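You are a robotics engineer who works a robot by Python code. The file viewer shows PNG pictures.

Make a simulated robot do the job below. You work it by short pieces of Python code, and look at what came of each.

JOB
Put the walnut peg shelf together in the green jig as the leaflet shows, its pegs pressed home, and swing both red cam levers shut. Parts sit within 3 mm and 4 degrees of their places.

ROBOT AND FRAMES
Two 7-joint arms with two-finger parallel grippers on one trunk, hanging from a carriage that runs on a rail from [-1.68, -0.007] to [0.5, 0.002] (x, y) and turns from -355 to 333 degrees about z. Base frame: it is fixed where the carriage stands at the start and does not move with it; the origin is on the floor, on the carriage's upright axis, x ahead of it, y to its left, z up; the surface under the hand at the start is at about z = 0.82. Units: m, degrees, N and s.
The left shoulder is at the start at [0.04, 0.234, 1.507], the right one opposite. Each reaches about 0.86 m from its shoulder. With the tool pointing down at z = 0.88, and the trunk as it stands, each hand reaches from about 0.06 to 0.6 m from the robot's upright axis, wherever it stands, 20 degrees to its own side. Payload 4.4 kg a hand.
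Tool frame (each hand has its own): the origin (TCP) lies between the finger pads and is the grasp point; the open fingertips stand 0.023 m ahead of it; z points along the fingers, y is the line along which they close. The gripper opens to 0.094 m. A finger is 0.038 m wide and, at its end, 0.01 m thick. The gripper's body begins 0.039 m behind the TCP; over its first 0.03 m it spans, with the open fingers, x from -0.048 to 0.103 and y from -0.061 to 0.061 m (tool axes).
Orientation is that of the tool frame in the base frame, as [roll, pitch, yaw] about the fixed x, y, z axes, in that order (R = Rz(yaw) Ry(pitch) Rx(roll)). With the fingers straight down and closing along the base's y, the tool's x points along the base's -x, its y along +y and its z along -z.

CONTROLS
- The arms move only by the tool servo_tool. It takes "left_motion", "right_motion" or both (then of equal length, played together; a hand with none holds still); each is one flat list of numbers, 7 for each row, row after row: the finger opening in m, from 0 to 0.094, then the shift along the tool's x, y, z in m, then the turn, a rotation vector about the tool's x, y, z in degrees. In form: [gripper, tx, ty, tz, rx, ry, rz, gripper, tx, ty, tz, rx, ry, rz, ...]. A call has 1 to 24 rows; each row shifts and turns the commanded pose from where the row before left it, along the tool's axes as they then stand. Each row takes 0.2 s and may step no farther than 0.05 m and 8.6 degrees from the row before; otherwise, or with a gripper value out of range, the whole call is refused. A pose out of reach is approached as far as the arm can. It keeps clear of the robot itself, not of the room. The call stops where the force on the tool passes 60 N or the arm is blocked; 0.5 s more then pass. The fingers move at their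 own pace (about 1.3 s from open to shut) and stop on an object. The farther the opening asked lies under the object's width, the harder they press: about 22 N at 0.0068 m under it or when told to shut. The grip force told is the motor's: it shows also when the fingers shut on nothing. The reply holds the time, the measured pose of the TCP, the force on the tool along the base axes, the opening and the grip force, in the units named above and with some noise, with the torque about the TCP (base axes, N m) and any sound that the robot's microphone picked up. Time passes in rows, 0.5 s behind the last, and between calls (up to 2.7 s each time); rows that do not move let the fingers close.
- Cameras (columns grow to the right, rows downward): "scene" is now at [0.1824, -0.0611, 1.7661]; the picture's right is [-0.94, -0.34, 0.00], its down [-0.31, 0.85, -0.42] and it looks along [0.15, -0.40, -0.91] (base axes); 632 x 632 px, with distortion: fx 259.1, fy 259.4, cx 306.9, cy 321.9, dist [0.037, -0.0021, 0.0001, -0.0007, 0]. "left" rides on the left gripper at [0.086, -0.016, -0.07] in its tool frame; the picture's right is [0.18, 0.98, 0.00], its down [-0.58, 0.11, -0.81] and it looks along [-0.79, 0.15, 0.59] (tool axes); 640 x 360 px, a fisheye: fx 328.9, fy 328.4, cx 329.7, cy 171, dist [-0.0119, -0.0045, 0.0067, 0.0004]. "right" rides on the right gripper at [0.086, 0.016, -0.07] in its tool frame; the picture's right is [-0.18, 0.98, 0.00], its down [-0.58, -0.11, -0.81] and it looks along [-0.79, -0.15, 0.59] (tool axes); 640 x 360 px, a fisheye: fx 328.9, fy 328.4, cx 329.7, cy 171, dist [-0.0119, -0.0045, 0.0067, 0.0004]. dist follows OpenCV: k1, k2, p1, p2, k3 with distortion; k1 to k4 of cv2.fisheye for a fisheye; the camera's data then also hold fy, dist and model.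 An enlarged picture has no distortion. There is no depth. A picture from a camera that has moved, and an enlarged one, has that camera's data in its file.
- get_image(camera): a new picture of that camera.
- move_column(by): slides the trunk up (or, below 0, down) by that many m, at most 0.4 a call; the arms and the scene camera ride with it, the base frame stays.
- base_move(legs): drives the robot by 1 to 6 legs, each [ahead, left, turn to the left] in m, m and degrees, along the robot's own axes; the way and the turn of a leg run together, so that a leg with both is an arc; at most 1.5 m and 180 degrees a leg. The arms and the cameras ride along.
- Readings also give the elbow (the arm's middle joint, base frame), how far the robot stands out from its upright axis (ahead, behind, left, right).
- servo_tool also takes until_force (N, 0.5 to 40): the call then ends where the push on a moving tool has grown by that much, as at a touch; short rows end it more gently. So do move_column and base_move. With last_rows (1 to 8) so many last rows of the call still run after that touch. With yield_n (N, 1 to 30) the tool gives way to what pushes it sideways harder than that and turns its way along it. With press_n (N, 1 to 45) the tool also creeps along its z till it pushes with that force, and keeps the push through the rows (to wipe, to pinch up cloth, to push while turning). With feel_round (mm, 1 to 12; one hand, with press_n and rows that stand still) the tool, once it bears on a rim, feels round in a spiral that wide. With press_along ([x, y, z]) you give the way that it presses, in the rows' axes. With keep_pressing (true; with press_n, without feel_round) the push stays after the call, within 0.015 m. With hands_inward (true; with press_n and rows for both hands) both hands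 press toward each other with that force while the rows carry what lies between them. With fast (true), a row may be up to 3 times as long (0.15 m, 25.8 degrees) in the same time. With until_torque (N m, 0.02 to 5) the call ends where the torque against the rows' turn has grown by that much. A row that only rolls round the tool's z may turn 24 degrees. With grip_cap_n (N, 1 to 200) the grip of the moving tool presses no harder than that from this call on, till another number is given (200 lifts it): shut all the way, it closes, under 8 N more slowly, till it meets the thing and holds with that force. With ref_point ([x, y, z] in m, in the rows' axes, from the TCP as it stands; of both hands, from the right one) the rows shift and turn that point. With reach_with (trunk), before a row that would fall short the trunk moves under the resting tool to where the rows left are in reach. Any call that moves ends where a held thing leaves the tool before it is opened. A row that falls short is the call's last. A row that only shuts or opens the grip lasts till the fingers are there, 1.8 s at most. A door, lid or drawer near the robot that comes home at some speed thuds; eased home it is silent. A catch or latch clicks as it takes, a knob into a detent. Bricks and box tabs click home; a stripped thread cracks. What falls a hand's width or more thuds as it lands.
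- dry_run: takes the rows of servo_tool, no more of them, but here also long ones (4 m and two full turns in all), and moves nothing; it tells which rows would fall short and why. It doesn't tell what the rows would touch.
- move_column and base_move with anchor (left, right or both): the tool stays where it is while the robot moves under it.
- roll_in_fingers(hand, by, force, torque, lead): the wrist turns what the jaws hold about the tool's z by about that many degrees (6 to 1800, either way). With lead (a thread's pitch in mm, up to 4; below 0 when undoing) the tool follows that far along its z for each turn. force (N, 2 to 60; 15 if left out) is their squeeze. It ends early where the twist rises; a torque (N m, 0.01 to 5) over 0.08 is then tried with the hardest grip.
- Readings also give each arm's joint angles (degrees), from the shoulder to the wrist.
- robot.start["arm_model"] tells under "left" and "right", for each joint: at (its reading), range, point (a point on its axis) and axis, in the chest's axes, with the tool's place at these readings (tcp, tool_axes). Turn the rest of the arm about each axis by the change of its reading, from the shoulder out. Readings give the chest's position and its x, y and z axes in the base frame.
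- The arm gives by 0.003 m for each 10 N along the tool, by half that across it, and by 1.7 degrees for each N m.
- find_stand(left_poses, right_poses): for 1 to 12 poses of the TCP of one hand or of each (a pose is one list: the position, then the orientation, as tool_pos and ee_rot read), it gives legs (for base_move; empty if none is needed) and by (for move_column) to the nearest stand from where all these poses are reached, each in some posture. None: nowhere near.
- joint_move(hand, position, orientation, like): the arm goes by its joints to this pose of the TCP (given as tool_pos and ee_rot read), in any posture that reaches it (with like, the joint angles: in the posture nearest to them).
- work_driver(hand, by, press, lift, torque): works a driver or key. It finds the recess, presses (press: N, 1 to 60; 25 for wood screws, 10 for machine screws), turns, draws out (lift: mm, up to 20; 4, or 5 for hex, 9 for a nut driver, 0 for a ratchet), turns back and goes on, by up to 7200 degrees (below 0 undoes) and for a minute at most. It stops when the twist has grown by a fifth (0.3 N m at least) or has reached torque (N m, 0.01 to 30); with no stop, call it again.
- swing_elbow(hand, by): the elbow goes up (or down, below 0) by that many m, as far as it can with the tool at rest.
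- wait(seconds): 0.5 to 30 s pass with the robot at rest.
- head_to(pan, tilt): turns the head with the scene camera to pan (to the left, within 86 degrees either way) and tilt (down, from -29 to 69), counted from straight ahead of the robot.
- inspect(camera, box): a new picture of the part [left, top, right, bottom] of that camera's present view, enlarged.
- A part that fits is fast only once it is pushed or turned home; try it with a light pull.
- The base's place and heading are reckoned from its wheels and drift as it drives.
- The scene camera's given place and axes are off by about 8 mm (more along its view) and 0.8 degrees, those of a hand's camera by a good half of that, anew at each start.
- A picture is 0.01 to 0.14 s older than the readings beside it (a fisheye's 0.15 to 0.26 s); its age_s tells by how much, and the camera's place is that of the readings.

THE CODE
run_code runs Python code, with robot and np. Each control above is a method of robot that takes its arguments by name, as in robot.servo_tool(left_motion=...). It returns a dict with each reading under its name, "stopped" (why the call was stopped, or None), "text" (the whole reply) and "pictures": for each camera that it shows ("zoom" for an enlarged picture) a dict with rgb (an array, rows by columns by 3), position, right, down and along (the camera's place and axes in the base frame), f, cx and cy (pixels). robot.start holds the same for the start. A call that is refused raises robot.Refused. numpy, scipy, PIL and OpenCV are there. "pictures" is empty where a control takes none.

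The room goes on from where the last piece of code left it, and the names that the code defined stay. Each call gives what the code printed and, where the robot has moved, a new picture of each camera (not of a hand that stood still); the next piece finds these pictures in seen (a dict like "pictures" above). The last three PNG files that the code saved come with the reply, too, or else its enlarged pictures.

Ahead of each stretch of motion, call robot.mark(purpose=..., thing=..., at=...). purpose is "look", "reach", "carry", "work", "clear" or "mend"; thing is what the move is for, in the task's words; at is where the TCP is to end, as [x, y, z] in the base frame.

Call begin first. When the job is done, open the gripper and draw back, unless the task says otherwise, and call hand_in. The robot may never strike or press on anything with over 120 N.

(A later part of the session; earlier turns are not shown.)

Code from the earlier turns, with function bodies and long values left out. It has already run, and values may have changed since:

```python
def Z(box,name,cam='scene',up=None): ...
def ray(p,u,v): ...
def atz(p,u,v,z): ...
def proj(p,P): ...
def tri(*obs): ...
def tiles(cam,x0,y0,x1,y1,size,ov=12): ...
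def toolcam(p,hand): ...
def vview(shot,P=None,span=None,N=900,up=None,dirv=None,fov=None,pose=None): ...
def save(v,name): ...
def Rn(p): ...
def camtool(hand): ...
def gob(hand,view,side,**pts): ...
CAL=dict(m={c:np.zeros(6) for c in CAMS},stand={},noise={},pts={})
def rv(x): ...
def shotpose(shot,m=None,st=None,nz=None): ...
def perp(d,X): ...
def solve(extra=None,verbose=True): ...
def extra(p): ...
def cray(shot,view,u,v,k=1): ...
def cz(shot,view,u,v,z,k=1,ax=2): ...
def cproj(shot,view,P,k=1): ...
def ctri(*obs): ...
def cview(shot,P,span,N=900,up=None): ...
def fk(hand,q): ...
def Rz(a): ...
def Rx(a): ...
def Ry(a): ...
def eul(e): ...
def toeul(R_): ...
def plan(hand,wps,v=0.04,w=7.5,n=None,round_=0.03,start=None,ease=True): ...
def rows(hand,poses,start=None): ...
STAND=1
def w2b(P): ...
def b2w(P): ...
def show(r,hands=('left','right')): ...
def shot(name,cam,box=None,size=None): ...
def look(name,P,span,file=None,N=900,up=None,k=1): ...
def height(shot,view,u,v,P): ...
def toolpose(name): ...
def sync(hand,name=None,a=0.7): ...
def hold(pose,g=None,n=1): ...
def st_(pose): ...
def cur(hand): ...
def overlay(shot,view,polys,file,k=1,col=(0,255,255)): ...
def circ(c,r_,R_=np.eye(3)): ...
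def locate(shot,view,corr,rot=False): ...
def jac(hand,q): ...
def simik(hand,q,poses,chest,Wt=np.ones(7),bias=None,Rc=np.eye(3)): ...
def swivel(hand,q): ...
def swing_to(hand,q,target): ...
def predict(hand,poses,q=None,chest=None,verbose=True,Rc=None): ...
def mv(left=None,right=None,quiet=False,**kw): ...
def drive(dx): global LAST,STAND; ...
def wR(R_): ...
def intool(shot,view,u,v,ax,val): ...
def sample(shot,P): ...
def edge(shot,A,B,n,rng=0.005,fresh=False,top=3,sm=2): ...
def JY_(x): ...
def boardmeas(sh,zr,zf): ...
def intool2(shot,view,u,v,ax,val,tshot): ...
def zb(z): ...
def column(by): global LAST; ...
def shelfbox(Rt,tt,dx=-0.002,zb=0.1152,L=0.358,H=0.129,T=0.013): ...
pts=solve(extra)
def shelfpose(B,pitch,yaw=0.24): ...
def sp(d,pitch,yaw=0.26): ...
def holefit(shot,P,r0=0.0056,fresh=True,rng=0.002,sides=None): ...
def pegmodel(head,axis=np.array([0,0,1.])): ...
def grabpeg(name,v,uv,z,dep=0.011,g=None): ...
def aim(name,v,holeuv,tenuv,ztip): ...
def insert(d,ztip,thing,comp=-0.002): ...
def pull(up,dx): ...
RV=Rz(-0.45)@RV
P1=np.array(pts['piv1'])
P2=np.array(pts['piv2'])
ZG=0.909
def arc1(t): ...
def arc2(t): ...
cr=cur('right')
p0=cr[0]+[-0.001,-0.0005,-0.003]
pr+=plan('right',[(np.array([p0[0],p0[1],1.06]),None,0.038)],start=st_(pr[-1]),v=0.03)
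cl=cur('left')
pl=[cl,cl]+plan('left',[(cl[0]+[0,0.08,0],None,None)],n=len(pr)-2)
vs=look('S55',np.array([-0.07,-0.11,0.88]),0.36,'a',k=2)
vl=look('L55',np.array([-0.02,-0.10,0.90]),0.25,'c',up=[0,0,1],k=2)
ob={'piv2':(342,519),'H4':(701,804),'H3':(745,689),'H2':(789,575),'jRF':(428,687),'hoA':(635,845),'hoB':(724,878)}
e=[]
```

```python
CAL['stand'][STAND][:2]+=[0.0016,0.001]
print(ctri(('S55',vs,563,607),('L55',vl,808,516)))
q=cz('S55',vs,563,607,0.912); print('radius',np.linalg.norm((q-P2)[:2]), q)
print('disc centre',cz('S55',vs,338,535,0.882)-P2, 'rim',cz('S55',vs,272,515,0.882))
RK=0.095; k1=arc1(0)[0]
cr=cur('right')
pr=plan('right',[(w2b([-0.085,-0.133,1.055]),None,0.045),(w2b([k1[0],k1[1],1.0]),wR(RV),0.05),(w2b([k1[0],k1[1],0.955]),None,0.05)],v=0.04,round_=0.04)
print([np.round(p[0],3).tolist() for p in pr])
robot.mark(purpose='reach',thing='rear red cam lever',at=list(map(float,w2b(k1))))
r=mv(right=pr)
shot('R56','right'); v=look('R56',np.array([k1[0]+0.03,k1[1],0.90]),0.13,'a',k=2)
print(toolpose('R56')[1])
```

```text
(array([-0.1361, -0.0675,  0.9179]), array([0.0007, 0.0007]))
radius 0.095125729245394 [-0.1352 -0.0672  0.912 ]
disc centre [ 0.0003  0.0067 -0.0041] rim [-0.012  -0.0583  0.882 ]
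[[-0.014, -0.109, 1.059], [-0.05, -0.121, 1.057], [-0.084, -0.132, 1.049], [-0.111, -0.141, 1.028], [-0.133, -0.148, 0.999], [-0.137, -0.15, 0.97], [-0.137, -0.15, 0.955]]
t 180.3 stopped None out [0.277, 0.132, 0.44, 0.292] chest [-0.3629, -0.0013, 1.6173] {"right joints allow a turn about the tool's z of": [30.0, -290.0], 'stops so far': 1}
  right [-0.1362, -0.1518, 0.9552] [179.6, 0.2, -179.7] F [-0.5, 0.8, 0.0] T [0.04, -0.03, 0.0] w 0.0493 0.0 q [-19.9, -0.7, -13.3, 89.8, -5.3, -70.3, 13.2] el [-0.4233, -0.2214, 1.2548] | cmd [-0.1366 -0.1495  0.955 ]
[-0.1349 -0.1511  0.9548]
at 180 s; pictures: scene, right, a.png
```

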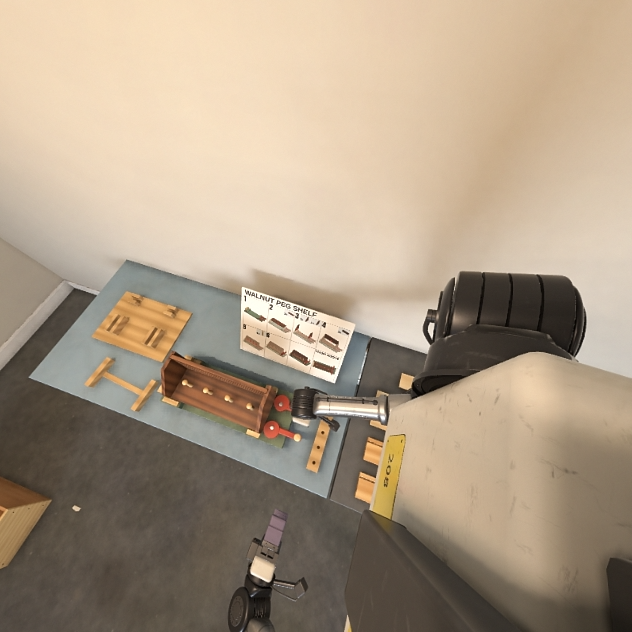

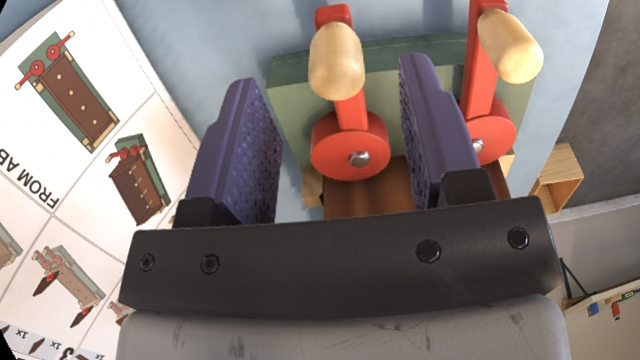

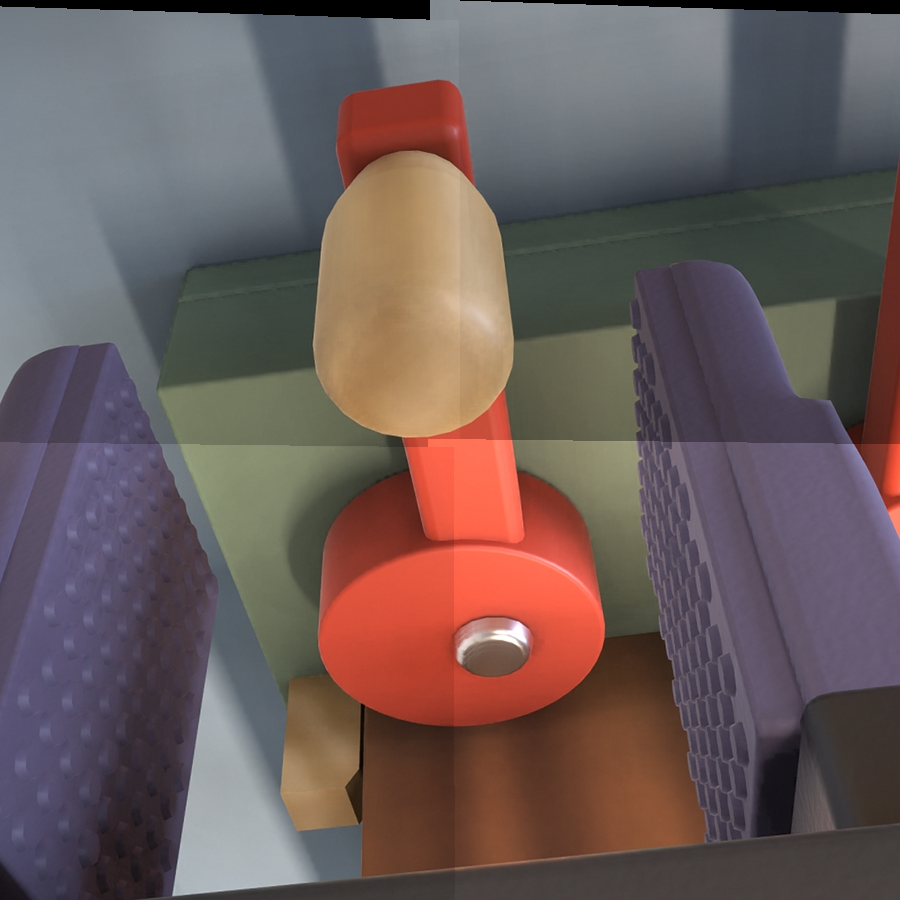

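```python
print('piv',cz('R56',v,496,658,0.886),'knob',cz('R56',v,413,348,0.913))
overlay('R56',v,[circ(np.array([k1[0],k1[1],0.913]),0.0115),circ(np.array([k1[0],k1[1],0.889]),0.0115),circ(np.array([k1[0],k1[1],0.879]),0.009),circ(P1,0.006),circ(P1+[0,-0.0065,-0.004],0.028)],'a')
shot('S56','scene'); vs=look('S56',np.array([0.14,-0.11,0.9]),0.55,'b',k=3)
vv=look('R56',np.array([-0.13,-0.335,0.885]),0.13,'c',k=2,up=[0,-0.5,0.87])
```

```text
piv [-0.0366 -0.1491  0.886 ] knob [-0.1336 -0.15    0.913 ]
at 180 s; pictures: a.png, b.png, c.png
```

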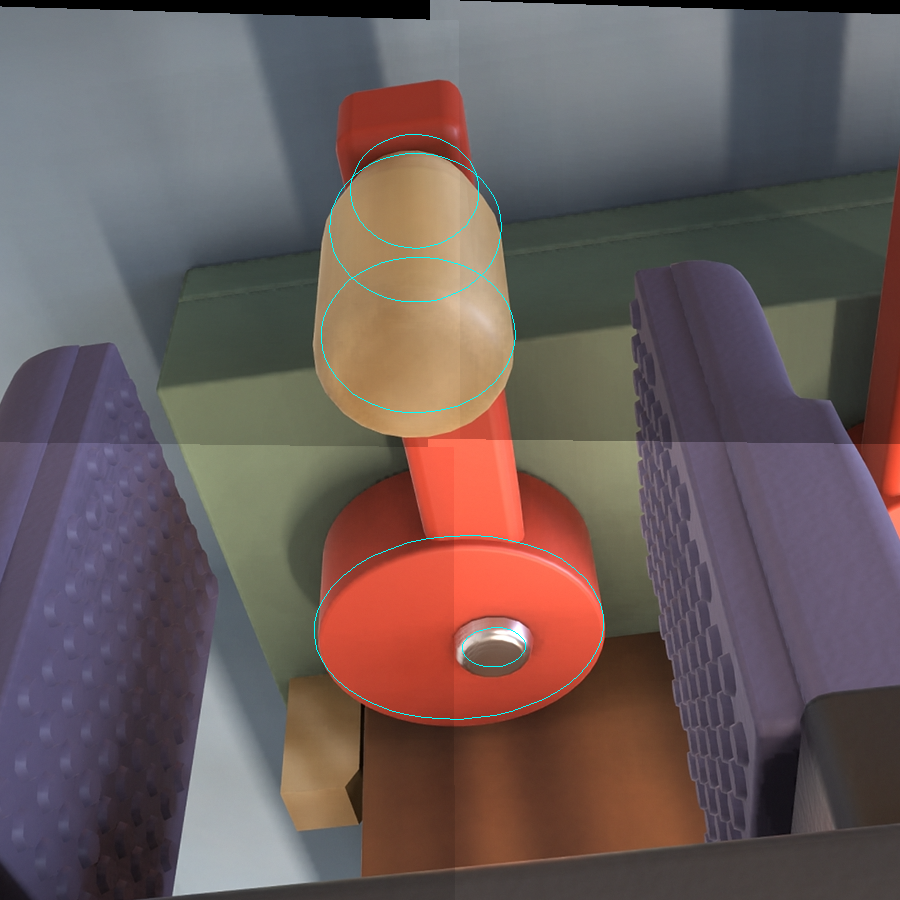

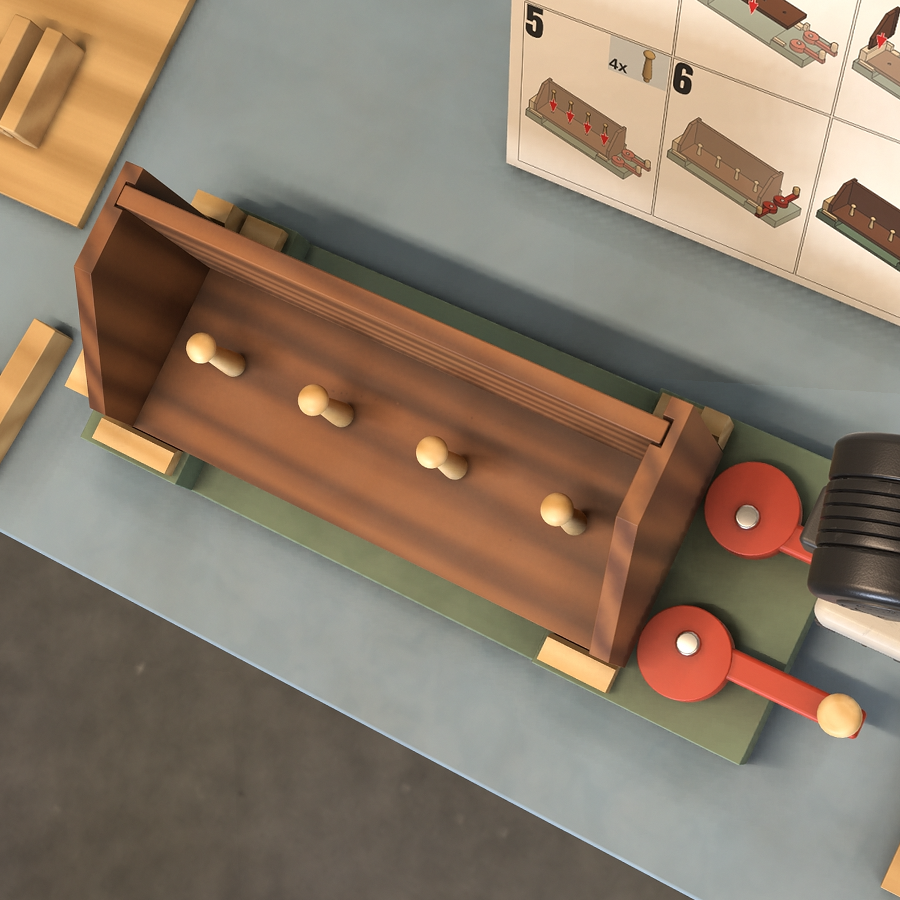

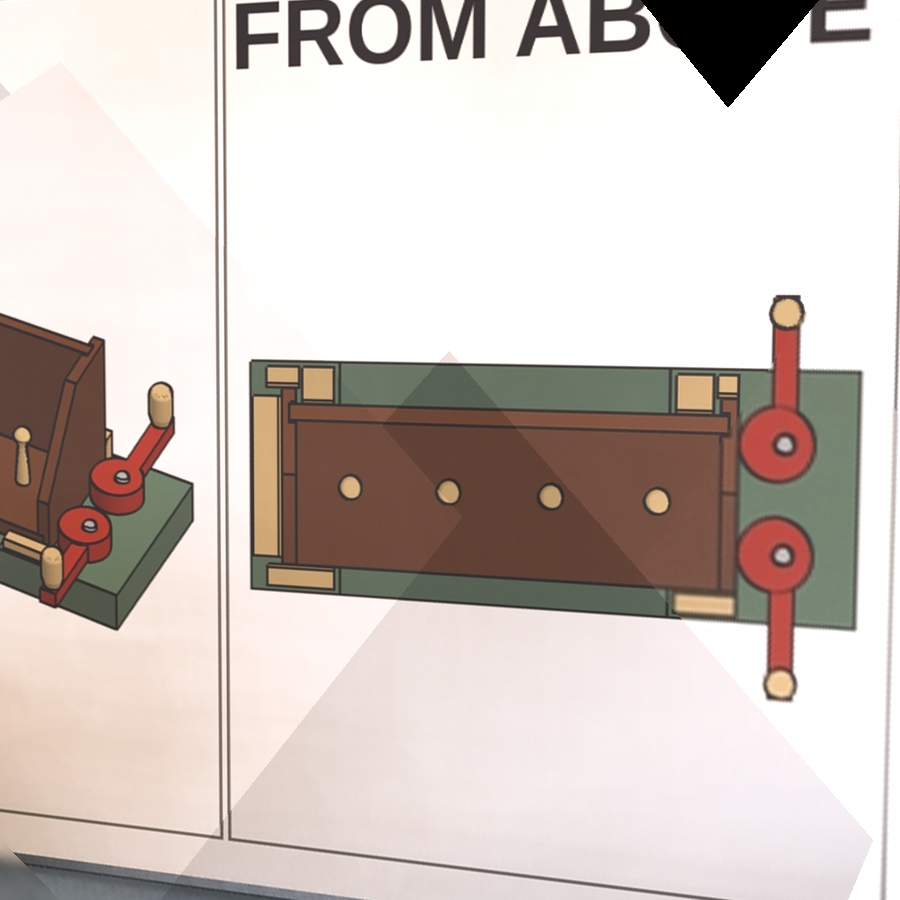

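```python
cr=cur('right'); g0=cr[0].copy(); g0[2]=ZG; g0[:2]+=[0.0003,0.0008]
pr=plan('right',[(g0,None,0.04)],n=3); GK=0.020
pr+=[(g0,cr[1],GK)]
robot.mark(purpose='reach',thing='rear red cam lever',at=list(map(float,g0)))
r=mv(right=pr)
assert 0.019<r['right_opening']<0.028 if 'right_opening' in r else True
off1=g0-w2b(arc1(0)[0]); print(off1,[k for k in r if k.startswith('right')])
A1=lambda t:(w2b(arc1(t)[0])+off1*max(0,1-t/180),wR(arc1(t)[1]),GK)
pr=[A1(t) for t in (3,9,16,23,30,37,43,48)]
robot.mark(purpose='work',thing='swing the rear red cam lever shut',at=list(map(float,A1(90)[0])))
r=mv(right=pr)
```

```text
t 181.9 stopped None out [0.278, 0.113, 0.44, 0.293] chest [-0.3632, -0.0016, 1.6171] {"right joints allow a turn about the tool's z of": [30.0, -290.0], 'stops so far': 1}
  right [-0.1368, -0.1501, 0.9085] [179.7, 0.1, -179.7] F [0.2, 0.0, -0.4] T [0.05, -0.02, 0.02] w 0.0237 11.1 q [-16.4, -1.2, -13.1, 78.0, -5.3, -62.3, 13.8] el [-0.4037, -0.2197, 1.2511] | cmd [-0.1363 -0.1487  0.909 ]
[0.0003 0.0008 0.    ] ['right_tool_pos', 'right_ee_rot', 'right_force', 'right_ft_torque', 'right_width', 'right_finger_force', 'right_joint angles', 'right_elbow', "right joints allow a turn about the tool's z of"]
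t 183.9 stopped None out [0.314, 0.096, 0.44, 0.399] chest [-0.3633, -0.0014, 1.6171] {"right joints allow a turn about the tool's z of": [110.0, -240.0], 'stops so far': 1}
  right [-0.1055, -0.2219, 0.9095] [179.6, 0.1, -131.8] F [-0.8, 1.2, 0.0] T [0.01, 0.0, 0.1] w 0.0237 10.5 q [-9.0, 15.8, -26.9, 76.6, 11.5, -61.7, -24.9] el [-0.3554, -0.3268, 1.2534] | cmd [-0.105  -0.2195  0.909 ]
at 184 s; pictures: scene, right
```

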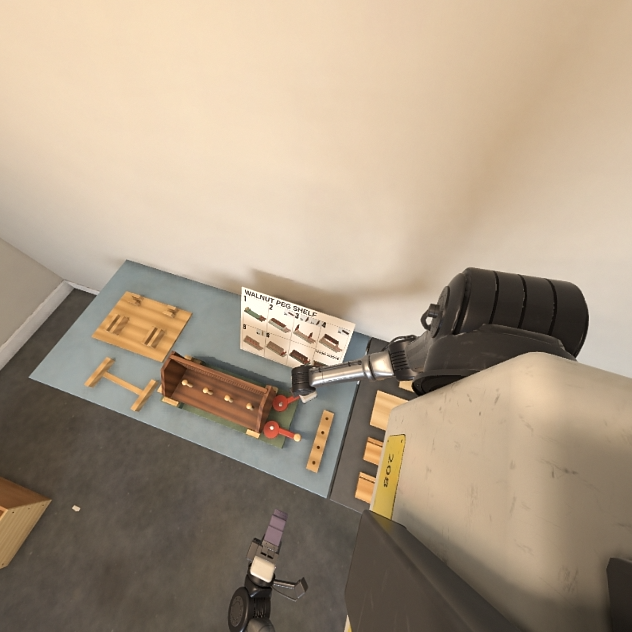

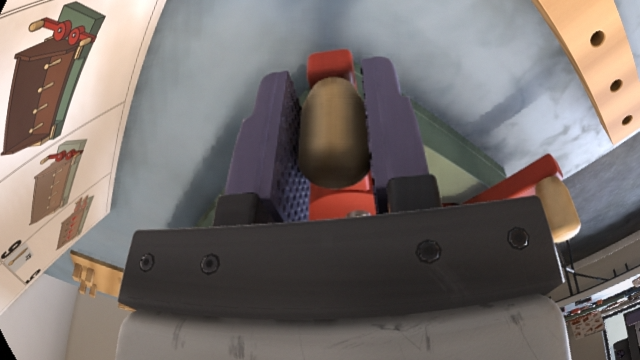

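```python
pr=[A1(t) for t in np.arange(51,93.1,3)]
predict('right',pr)
r=mv(right=pr,until_force=18)
shot('S57','scene'); vs=look('S57',np.array([-0.04,-0.15,0.9]),0.25,'a',k=2)
shot('L57','left'); vl=look('L57',np.array([-0.04,-0.18,0.92]),0.22,'b',up=[0,0,1],k=2)
```

```text
right elbow ymin -0.360 zmin 1.254 end [-0.2722 -0.3595  1.2662] q [  5.  22. -41.  67.  24. -58. -64.] margin [ 58.  39. 106.  65. 140.  54. 108.] sw 46
t 187.3 stopped None out [0.383, 0.097, 0.44, 0.442] chest [-0.3632, -0.002, 1.6177] {"right joints allow a turn about the tool's z of": [190.0, -170.0], 'stops so far': 1}
  right [-0.0401, -0.2456, 0.9093] [179.6, 0.3, -86.9] F [-6.2, -0.3, 3.3] T [0.01, 0.0, -0.05] w 0.0238 11.1 q [5.1, 22.6, -41.7, 67.5, 24.4, -58.4, -64.4] el [-0.2732, -0.3603, 1.2671] | cmd [-0.0365 -0.244   0.909 ]
at 187 s; pictures: scene, right, a.png, b.png
```

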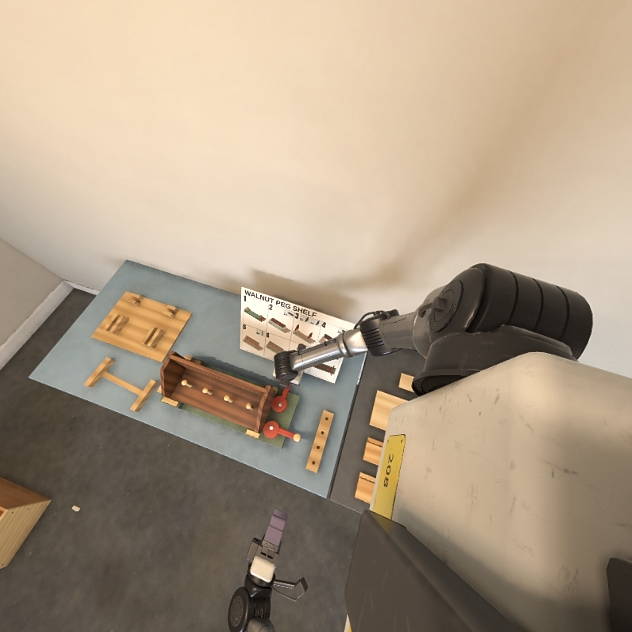

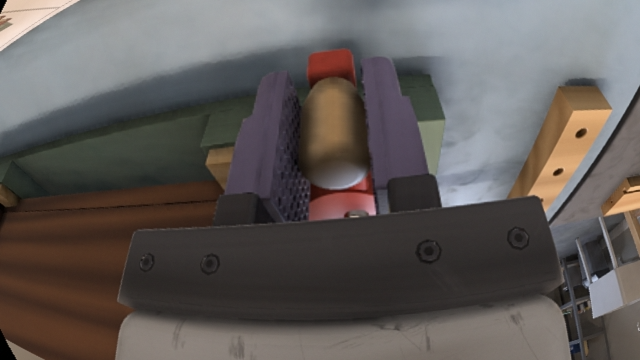

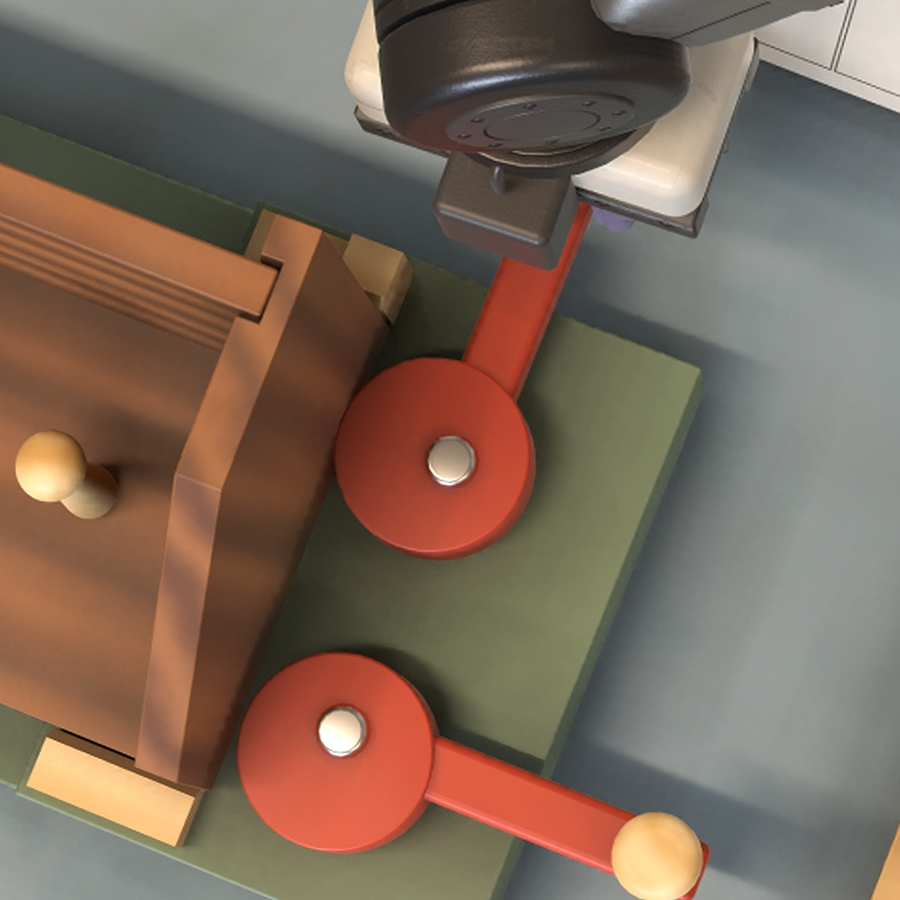

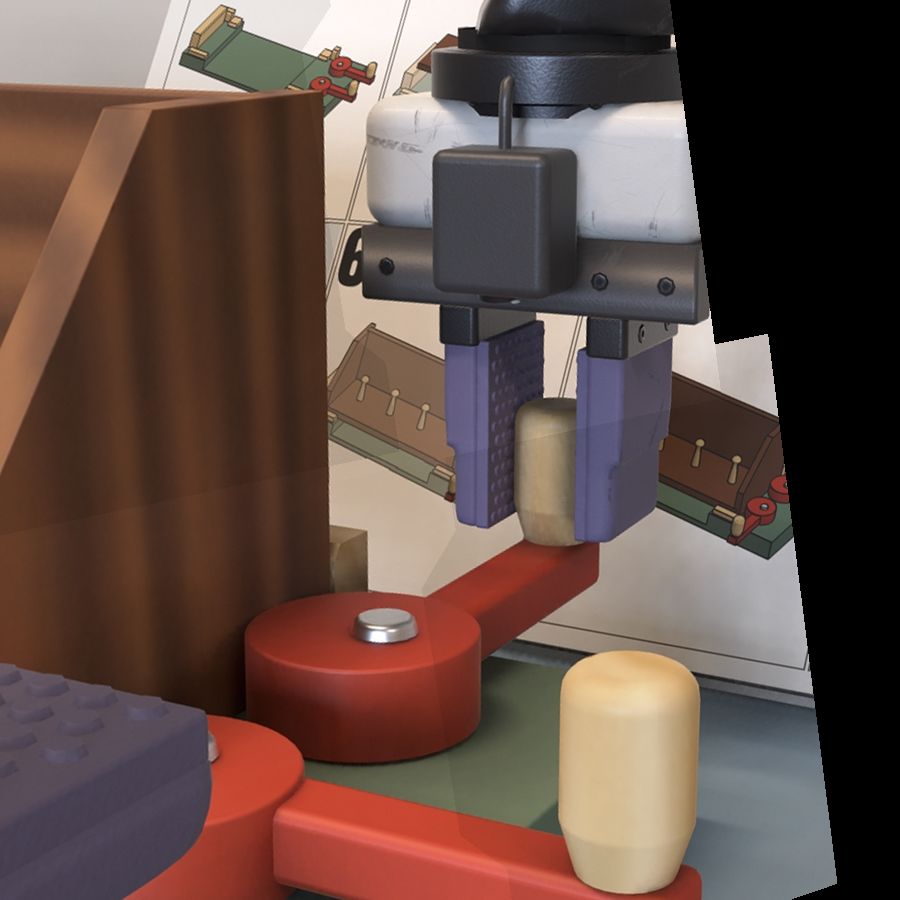

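```python
def levang(sh,view,e1,e2,z=0.879):
    o=[]
    for a,b in (e1,e2):
        d=cz(sh,view,*b,z)-cz(sh,view,*a,z); o.append(np.degrees(np.arctan2(abs(d[1]),-d[0])))
    return o
print(levang('S57',vs,((463,359),(503,259)),((513,398),(590,205))))
pr=[A1(t) for t in (94,95,96)]; pr+=hold(pr[-1],n=1)
r=mv(right=pr,until_force=8)
shot('S58','scene'); vs=look('S58',np.array([-0.04,-0.15,0.9]),0.25,'a',k=2)
shot('L58','left'); vl=look('L58',np.array([-0.04,-0.18,0.92]),0.22,'b',up=[0,0,1],k=2)
```

```text
[np.float64(90.45061361085818), np.float64(90.4122568554866)]
t 188.6 stopped stopped in row 4 (right hand): the force on the tool changed by as much as was asked; the commanded pose now lies on the row's line, as far along as the tool got out [0.384, 0.097, 0.44, 0.444] chest [-0.3629, -0.0018, 1.6176] {"right joints allow a turn about the tool's z of": [190.0, -170.0], 'stops so far': 1, 'stopped in row 4 (right hand)': "the force on the tool changed by as much as was asked; the commanded pose now lies on the row's line, as far along as the tool got"}
  right [-0.0401, -0.2451, 0.9092] [179.4, 0.4, -84.3] F [-4.8, 0.8, 0.3] T [0.03, -0.07, 0.08] w 0.0236 10.4 q [5.4, 23.0, -42.6, 67.5, 25.1, -58.4, -66.5] el [-0.2718, -0.3627, 1.2676] | cmd [-0.0401 -0.2451  0.9092]
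at 189 s; pictures: scene, a.png, b.png
```

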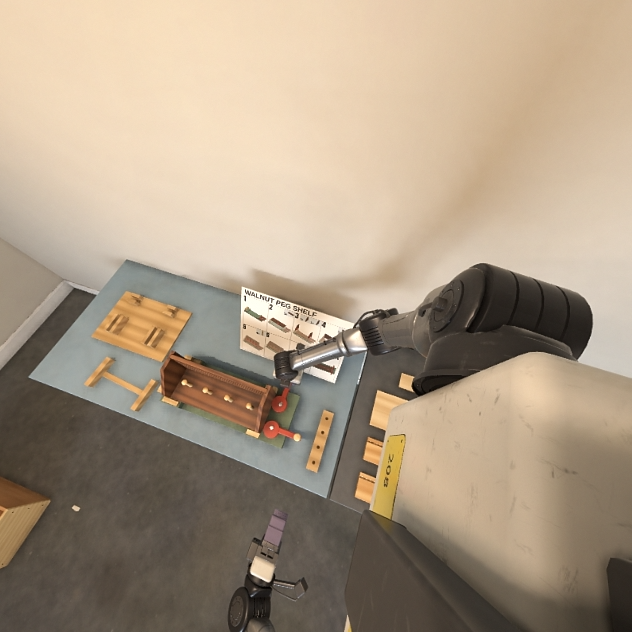

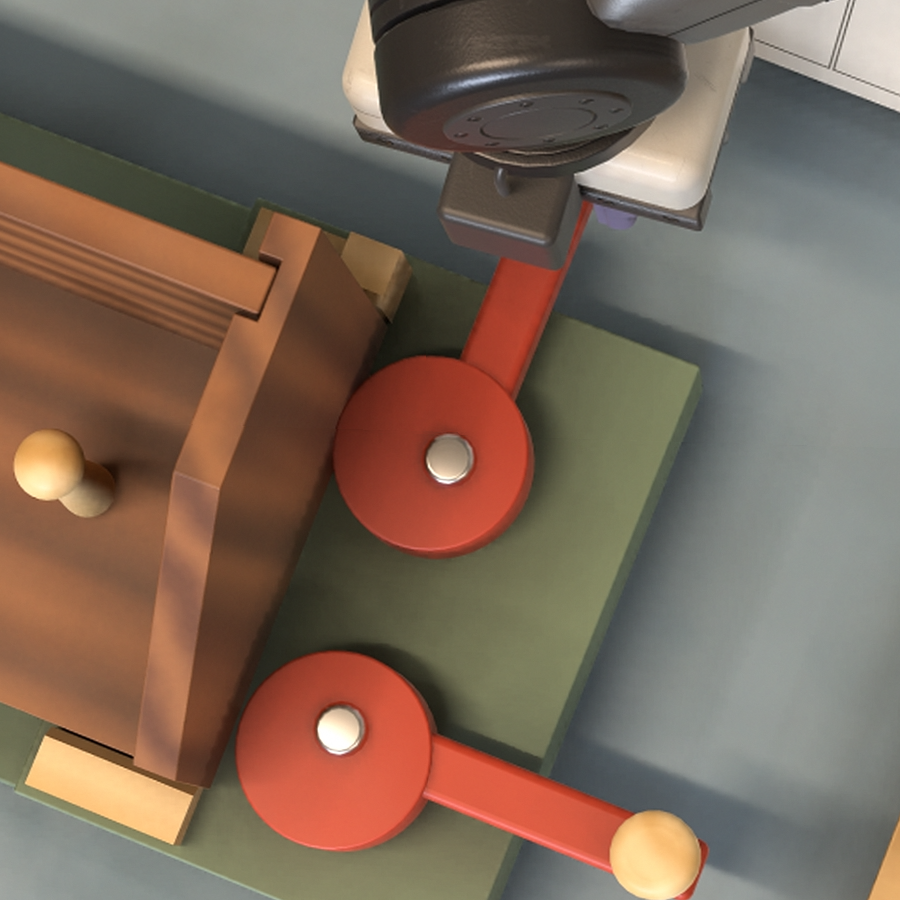

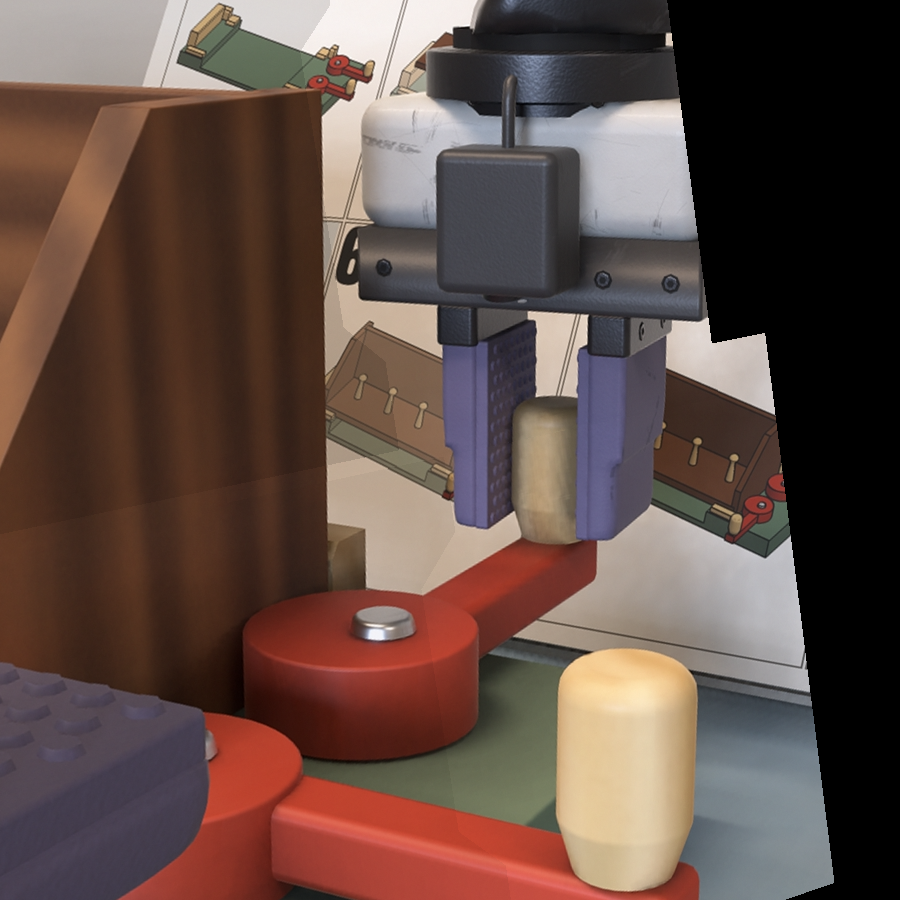

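```python
cr=cur('right'); Rr=wR(Rz(90)@RV); p0=cr[0]+[-0.001,0,0]
k2=np.array([-0.1352,-0.0673,ZG])
pr=[(p0,cr[1],0.045)]+hold((p0,cr[1],0.045),n=1)
pr+=plan('right',[(p0+[0,0,0.055],None,0.05),(w2b([-0.11,-0.195,0.964]),Rr,0.05),(w2b([k2[0],k2[1],0.964]),None,0.05),(w2b([k2[0],k2[1],0.95]),None,0.05)],start=st_(pr[-1]),v=0.04,round_=0.02)
print([np.round(p[0],3).tolist() for p in pr])
robot.mark(purpose='reach',thing='front red cam lever',at=list(map(float,w2b(k2))))
r=mv(right=pr)
shot('R59','right'); v=look('R59',np.array([k2[0],k2[1],0.90]),0.13)
overlay('R59',v,[circ(np.array([k2[0],k2[1],0.914]),0.012),circ(np.array([k2[0],k2[1],0.889]),0.012),circ(np.array([k2[0],k2[1],0.879]),0.009)],'a')
print(toolpose('R59')[1])
shot('S59','scene'); vs=look('S59',np.array([-0.04,-0.15,0.9]),0.3,'b',k=2)
```

```text
[[-0.041, -0.245, 0.909], [-0.041, -0.245, 0.909], [-0.041, -0.245, 0.928], [-0.045, -0.242, 0.96], [-0.072, -0.223, 0.964], [-0.102, -0.202, 0.964], [-0.117, -0.17, 0.964], [-0.124, -0.134, 0.964], [-0.131, -0.098, 0.964], [-0.137, -0.07, 0.963], [-0.137, -0.068, 0.95]]
t 191.9 stopped None out [0.284, 0.096, 0.44, 0.366] chest [-0.3626, -0.0025, 1.6162] {"right joints allow a turn about the tool's z of": [90.0, -200.0], 'stops so far': 1}
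  right [-0.1341, -0.0676, 0.9498] [180.0, 0.5, -90.5] F [-0.3, -0.1, -0.5] T [0.02, 0.0, -0.01] w 0.0504 0.1 q [-4.6, 11.6, -49.1, 83.3, 4.6, -71.3, -41.6] el [-0.3359, -0.2857, 1.2435] | cmd [-0.137  -0.0676  0.95  ]
[-0.1331 -0.067   0.95  ]
at 192 s; pictures: scene, right, a.png, b.png
```

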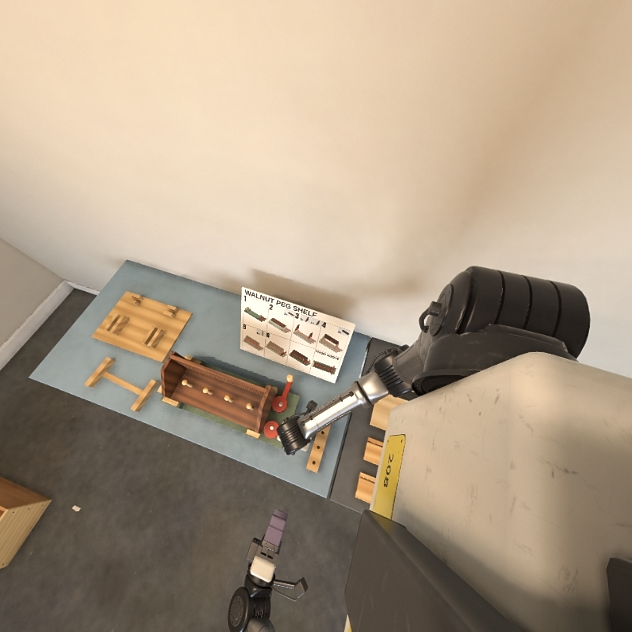

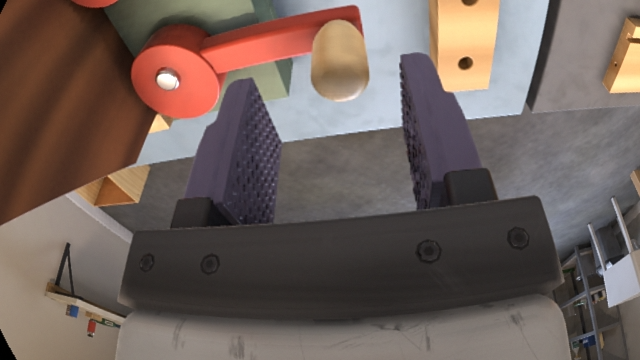

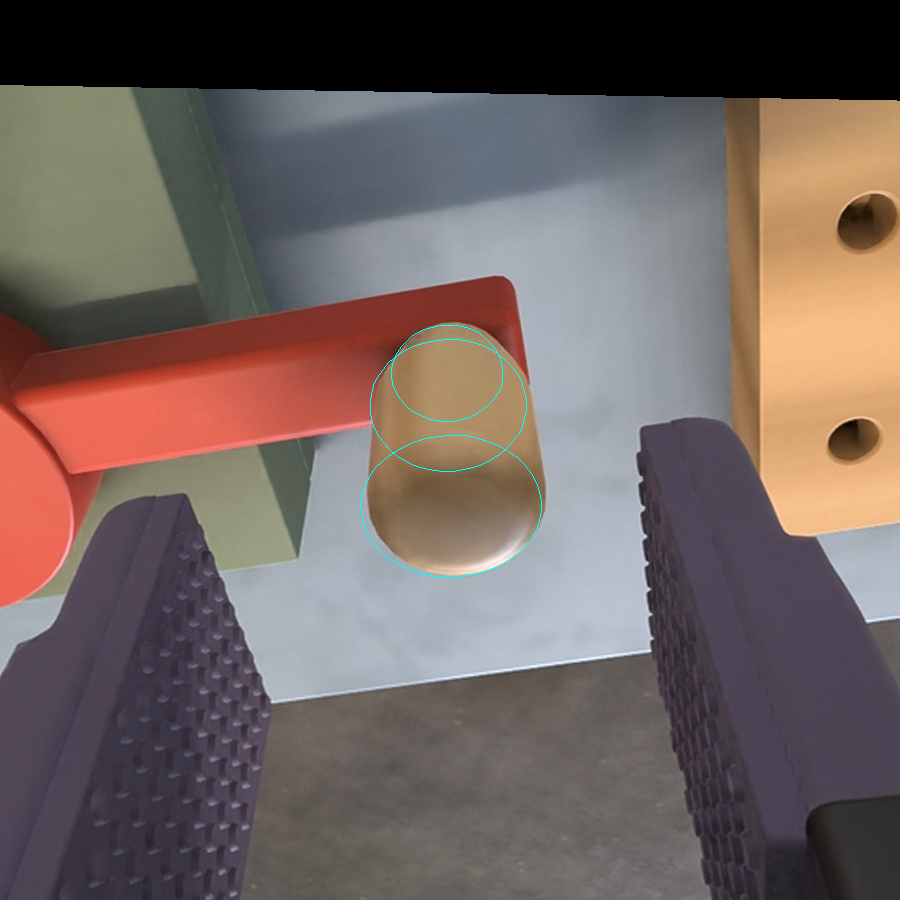

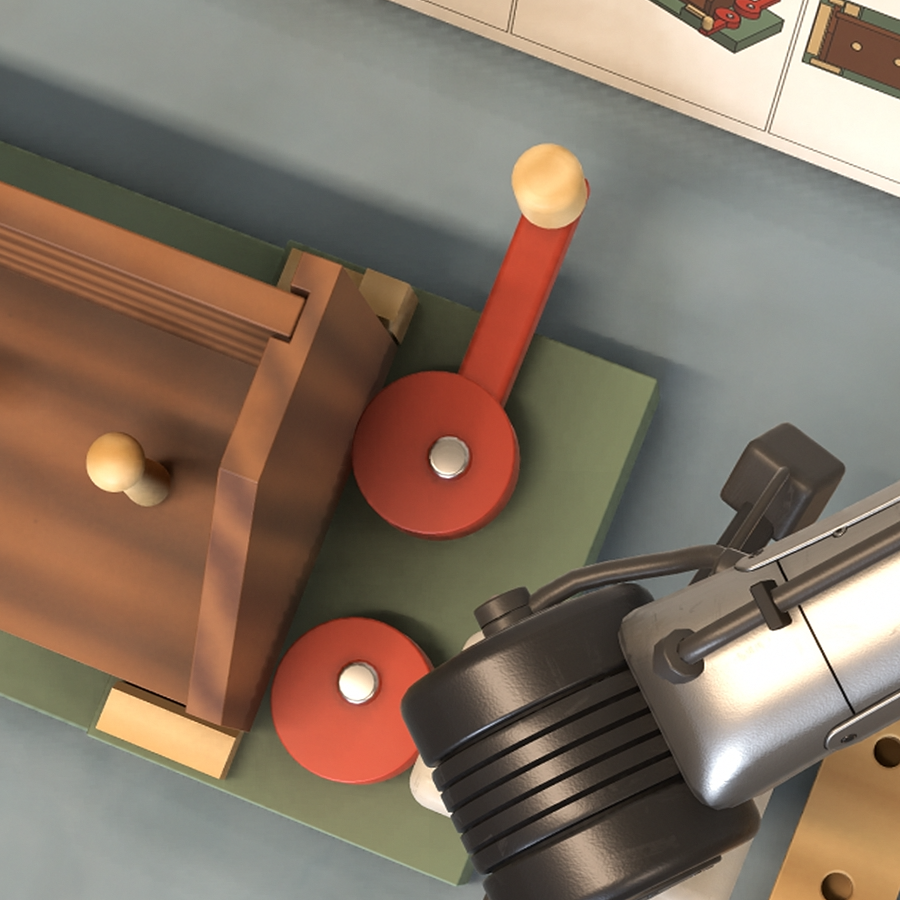

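```python
cr=cur('right'); g0=cr[0].copy(); g0[2]=ZG; g0[:2]+=[-0.0012,0.0]
GK2=0.0165
off2=g0-w2b(arc2(0)[0]); print(off2)
A2=lambda t:(w2b(arc2(t)[0])+off2*max(0,1-t/30),wR(arc2(min(t,90))[1]),GK2)
p_a=plan('right',[(g0,None,0.04)],n=3)+[(g0,cr[1],GK2)]
p_b=[A2(t) for t in (3,9,16,23,30,37,44,51,57,62)]
p_c=[A2(t) for t in list(np.arange(65,92.1,3))+[93.5,95,96]]
predict('right',p_a+p_b+p_c)
robot.mark(purpose='reach',thing='front red cam lever',at=list(map(float,g0)))
r=mv(right=p_a)
assert 0.019<r['right_width']<0.028 and np.linalg.norm(r['right_force'])<8
robot.mark(purpose='work',thing='swing the front red cam lever shut',at=list(map(float,A2(90)[0])))
r=mv(right=p_b)
assert np.linalg.norm(r['right_force'])<10
r=mv(right=p_c,until_force=12)
shot('S60','scene'); vs=look('S60',np.array([-0.04,-0.07,0.9]),0.3,'a',k=2)
shot('L60','left'); vl=look('L60',np.array([-0.04,-0.02,0.92]),0.22,'b',up=[0,0,1],k=2)
shot('R60','right'); v=look('R60',np.array([-0.04,-0.03,0.88]),0.16,'c',k=2)
```

```text
[-0.0013  0.0001  0.    ]
right elbow ymin -0.286 zmin 1.241 end [-0.2506 -0.1159  1.2685] q [  7. -17. -21.  44. -16. -58.  31.] margin [ 61.   6.  97.  42. 148.  46. 130.] sw 13
t 194.3 stopped None out [0.283, 0.096, 0.44, 0.353] chest [-0.3628, -0.0024, 1.6162] {"right joints allow a turn about the tool's z of": [100.0, -200.0], 'stops so far': 1}
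  right [-0.1359, -0.0668, 0.9099] [180.0, 0.5, -90.4] F [-2.2, 1.5, 0.0] T [-0.02, 0.15, 0.01] w 0.0239 21.8 q [-3.0, 9.1, -49.5, 72.7, 4.5, -63.6, -42.1] el [-0.3257, -0.2736, 1.2435] | cmd [-0.1382 -0.0676  0.909 ]
t 196.7 stopped None out [0.335, 0.096, 0.441, 0.3] chest [-0.3627, -0.0022, 1.6161] {"right joints allow a turn about the tool's z of": [0.0, -240.0], 'stops so far': 1}
  right [-0.0838, 0.0189, 0.9103] [179.8, 0.2, -152.8] F [-2.3, 2.5, -0.6] T [-0.04, 0.01, -0.06] w 0.0239 22.3 q [0.8, -9.6, -34.9, 55.6, -8.2, -62.0, 11.5] el [-0.2927, -0.1553, 1.2507] | cmd [-0.0864  0.0161  0.909 ]
t 200.2 stopped stopped in row 12 (right hand): the force on the tool changed by as much as was asked; the commanded pose now lies on the row's line, as far along as the tool got out [0.381, 0.096, 0.44, 0.3] chest [-0.3629, -0.0024, 1.6165] {"right joints allow a turn about the tool's z of": [0.0, -250.0], 'stops so far': 1, 'stopped in row 12 (right hand)': "the force on the tool changed by as much as was asked; the commanded pose now lies on the row's line, as far along as the tool got"}
  right [-0.0395, 0.029, 0.9098] [179.9, -0.4, 179.4] F [-4.5, 0.9, 0.7] T [-0.08, 0.19, -0.06] w 0.0239 21.8 q [12.0, -9.0, -46.3, 44.7, 3.4, -59.7, 45.0] el [-0.2292, -0.1589, 1.2651] | cmd [-0.0395  0.029   0.9098]
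at 200 s; pictures: scene, right, a.png, b.png, c.png
```

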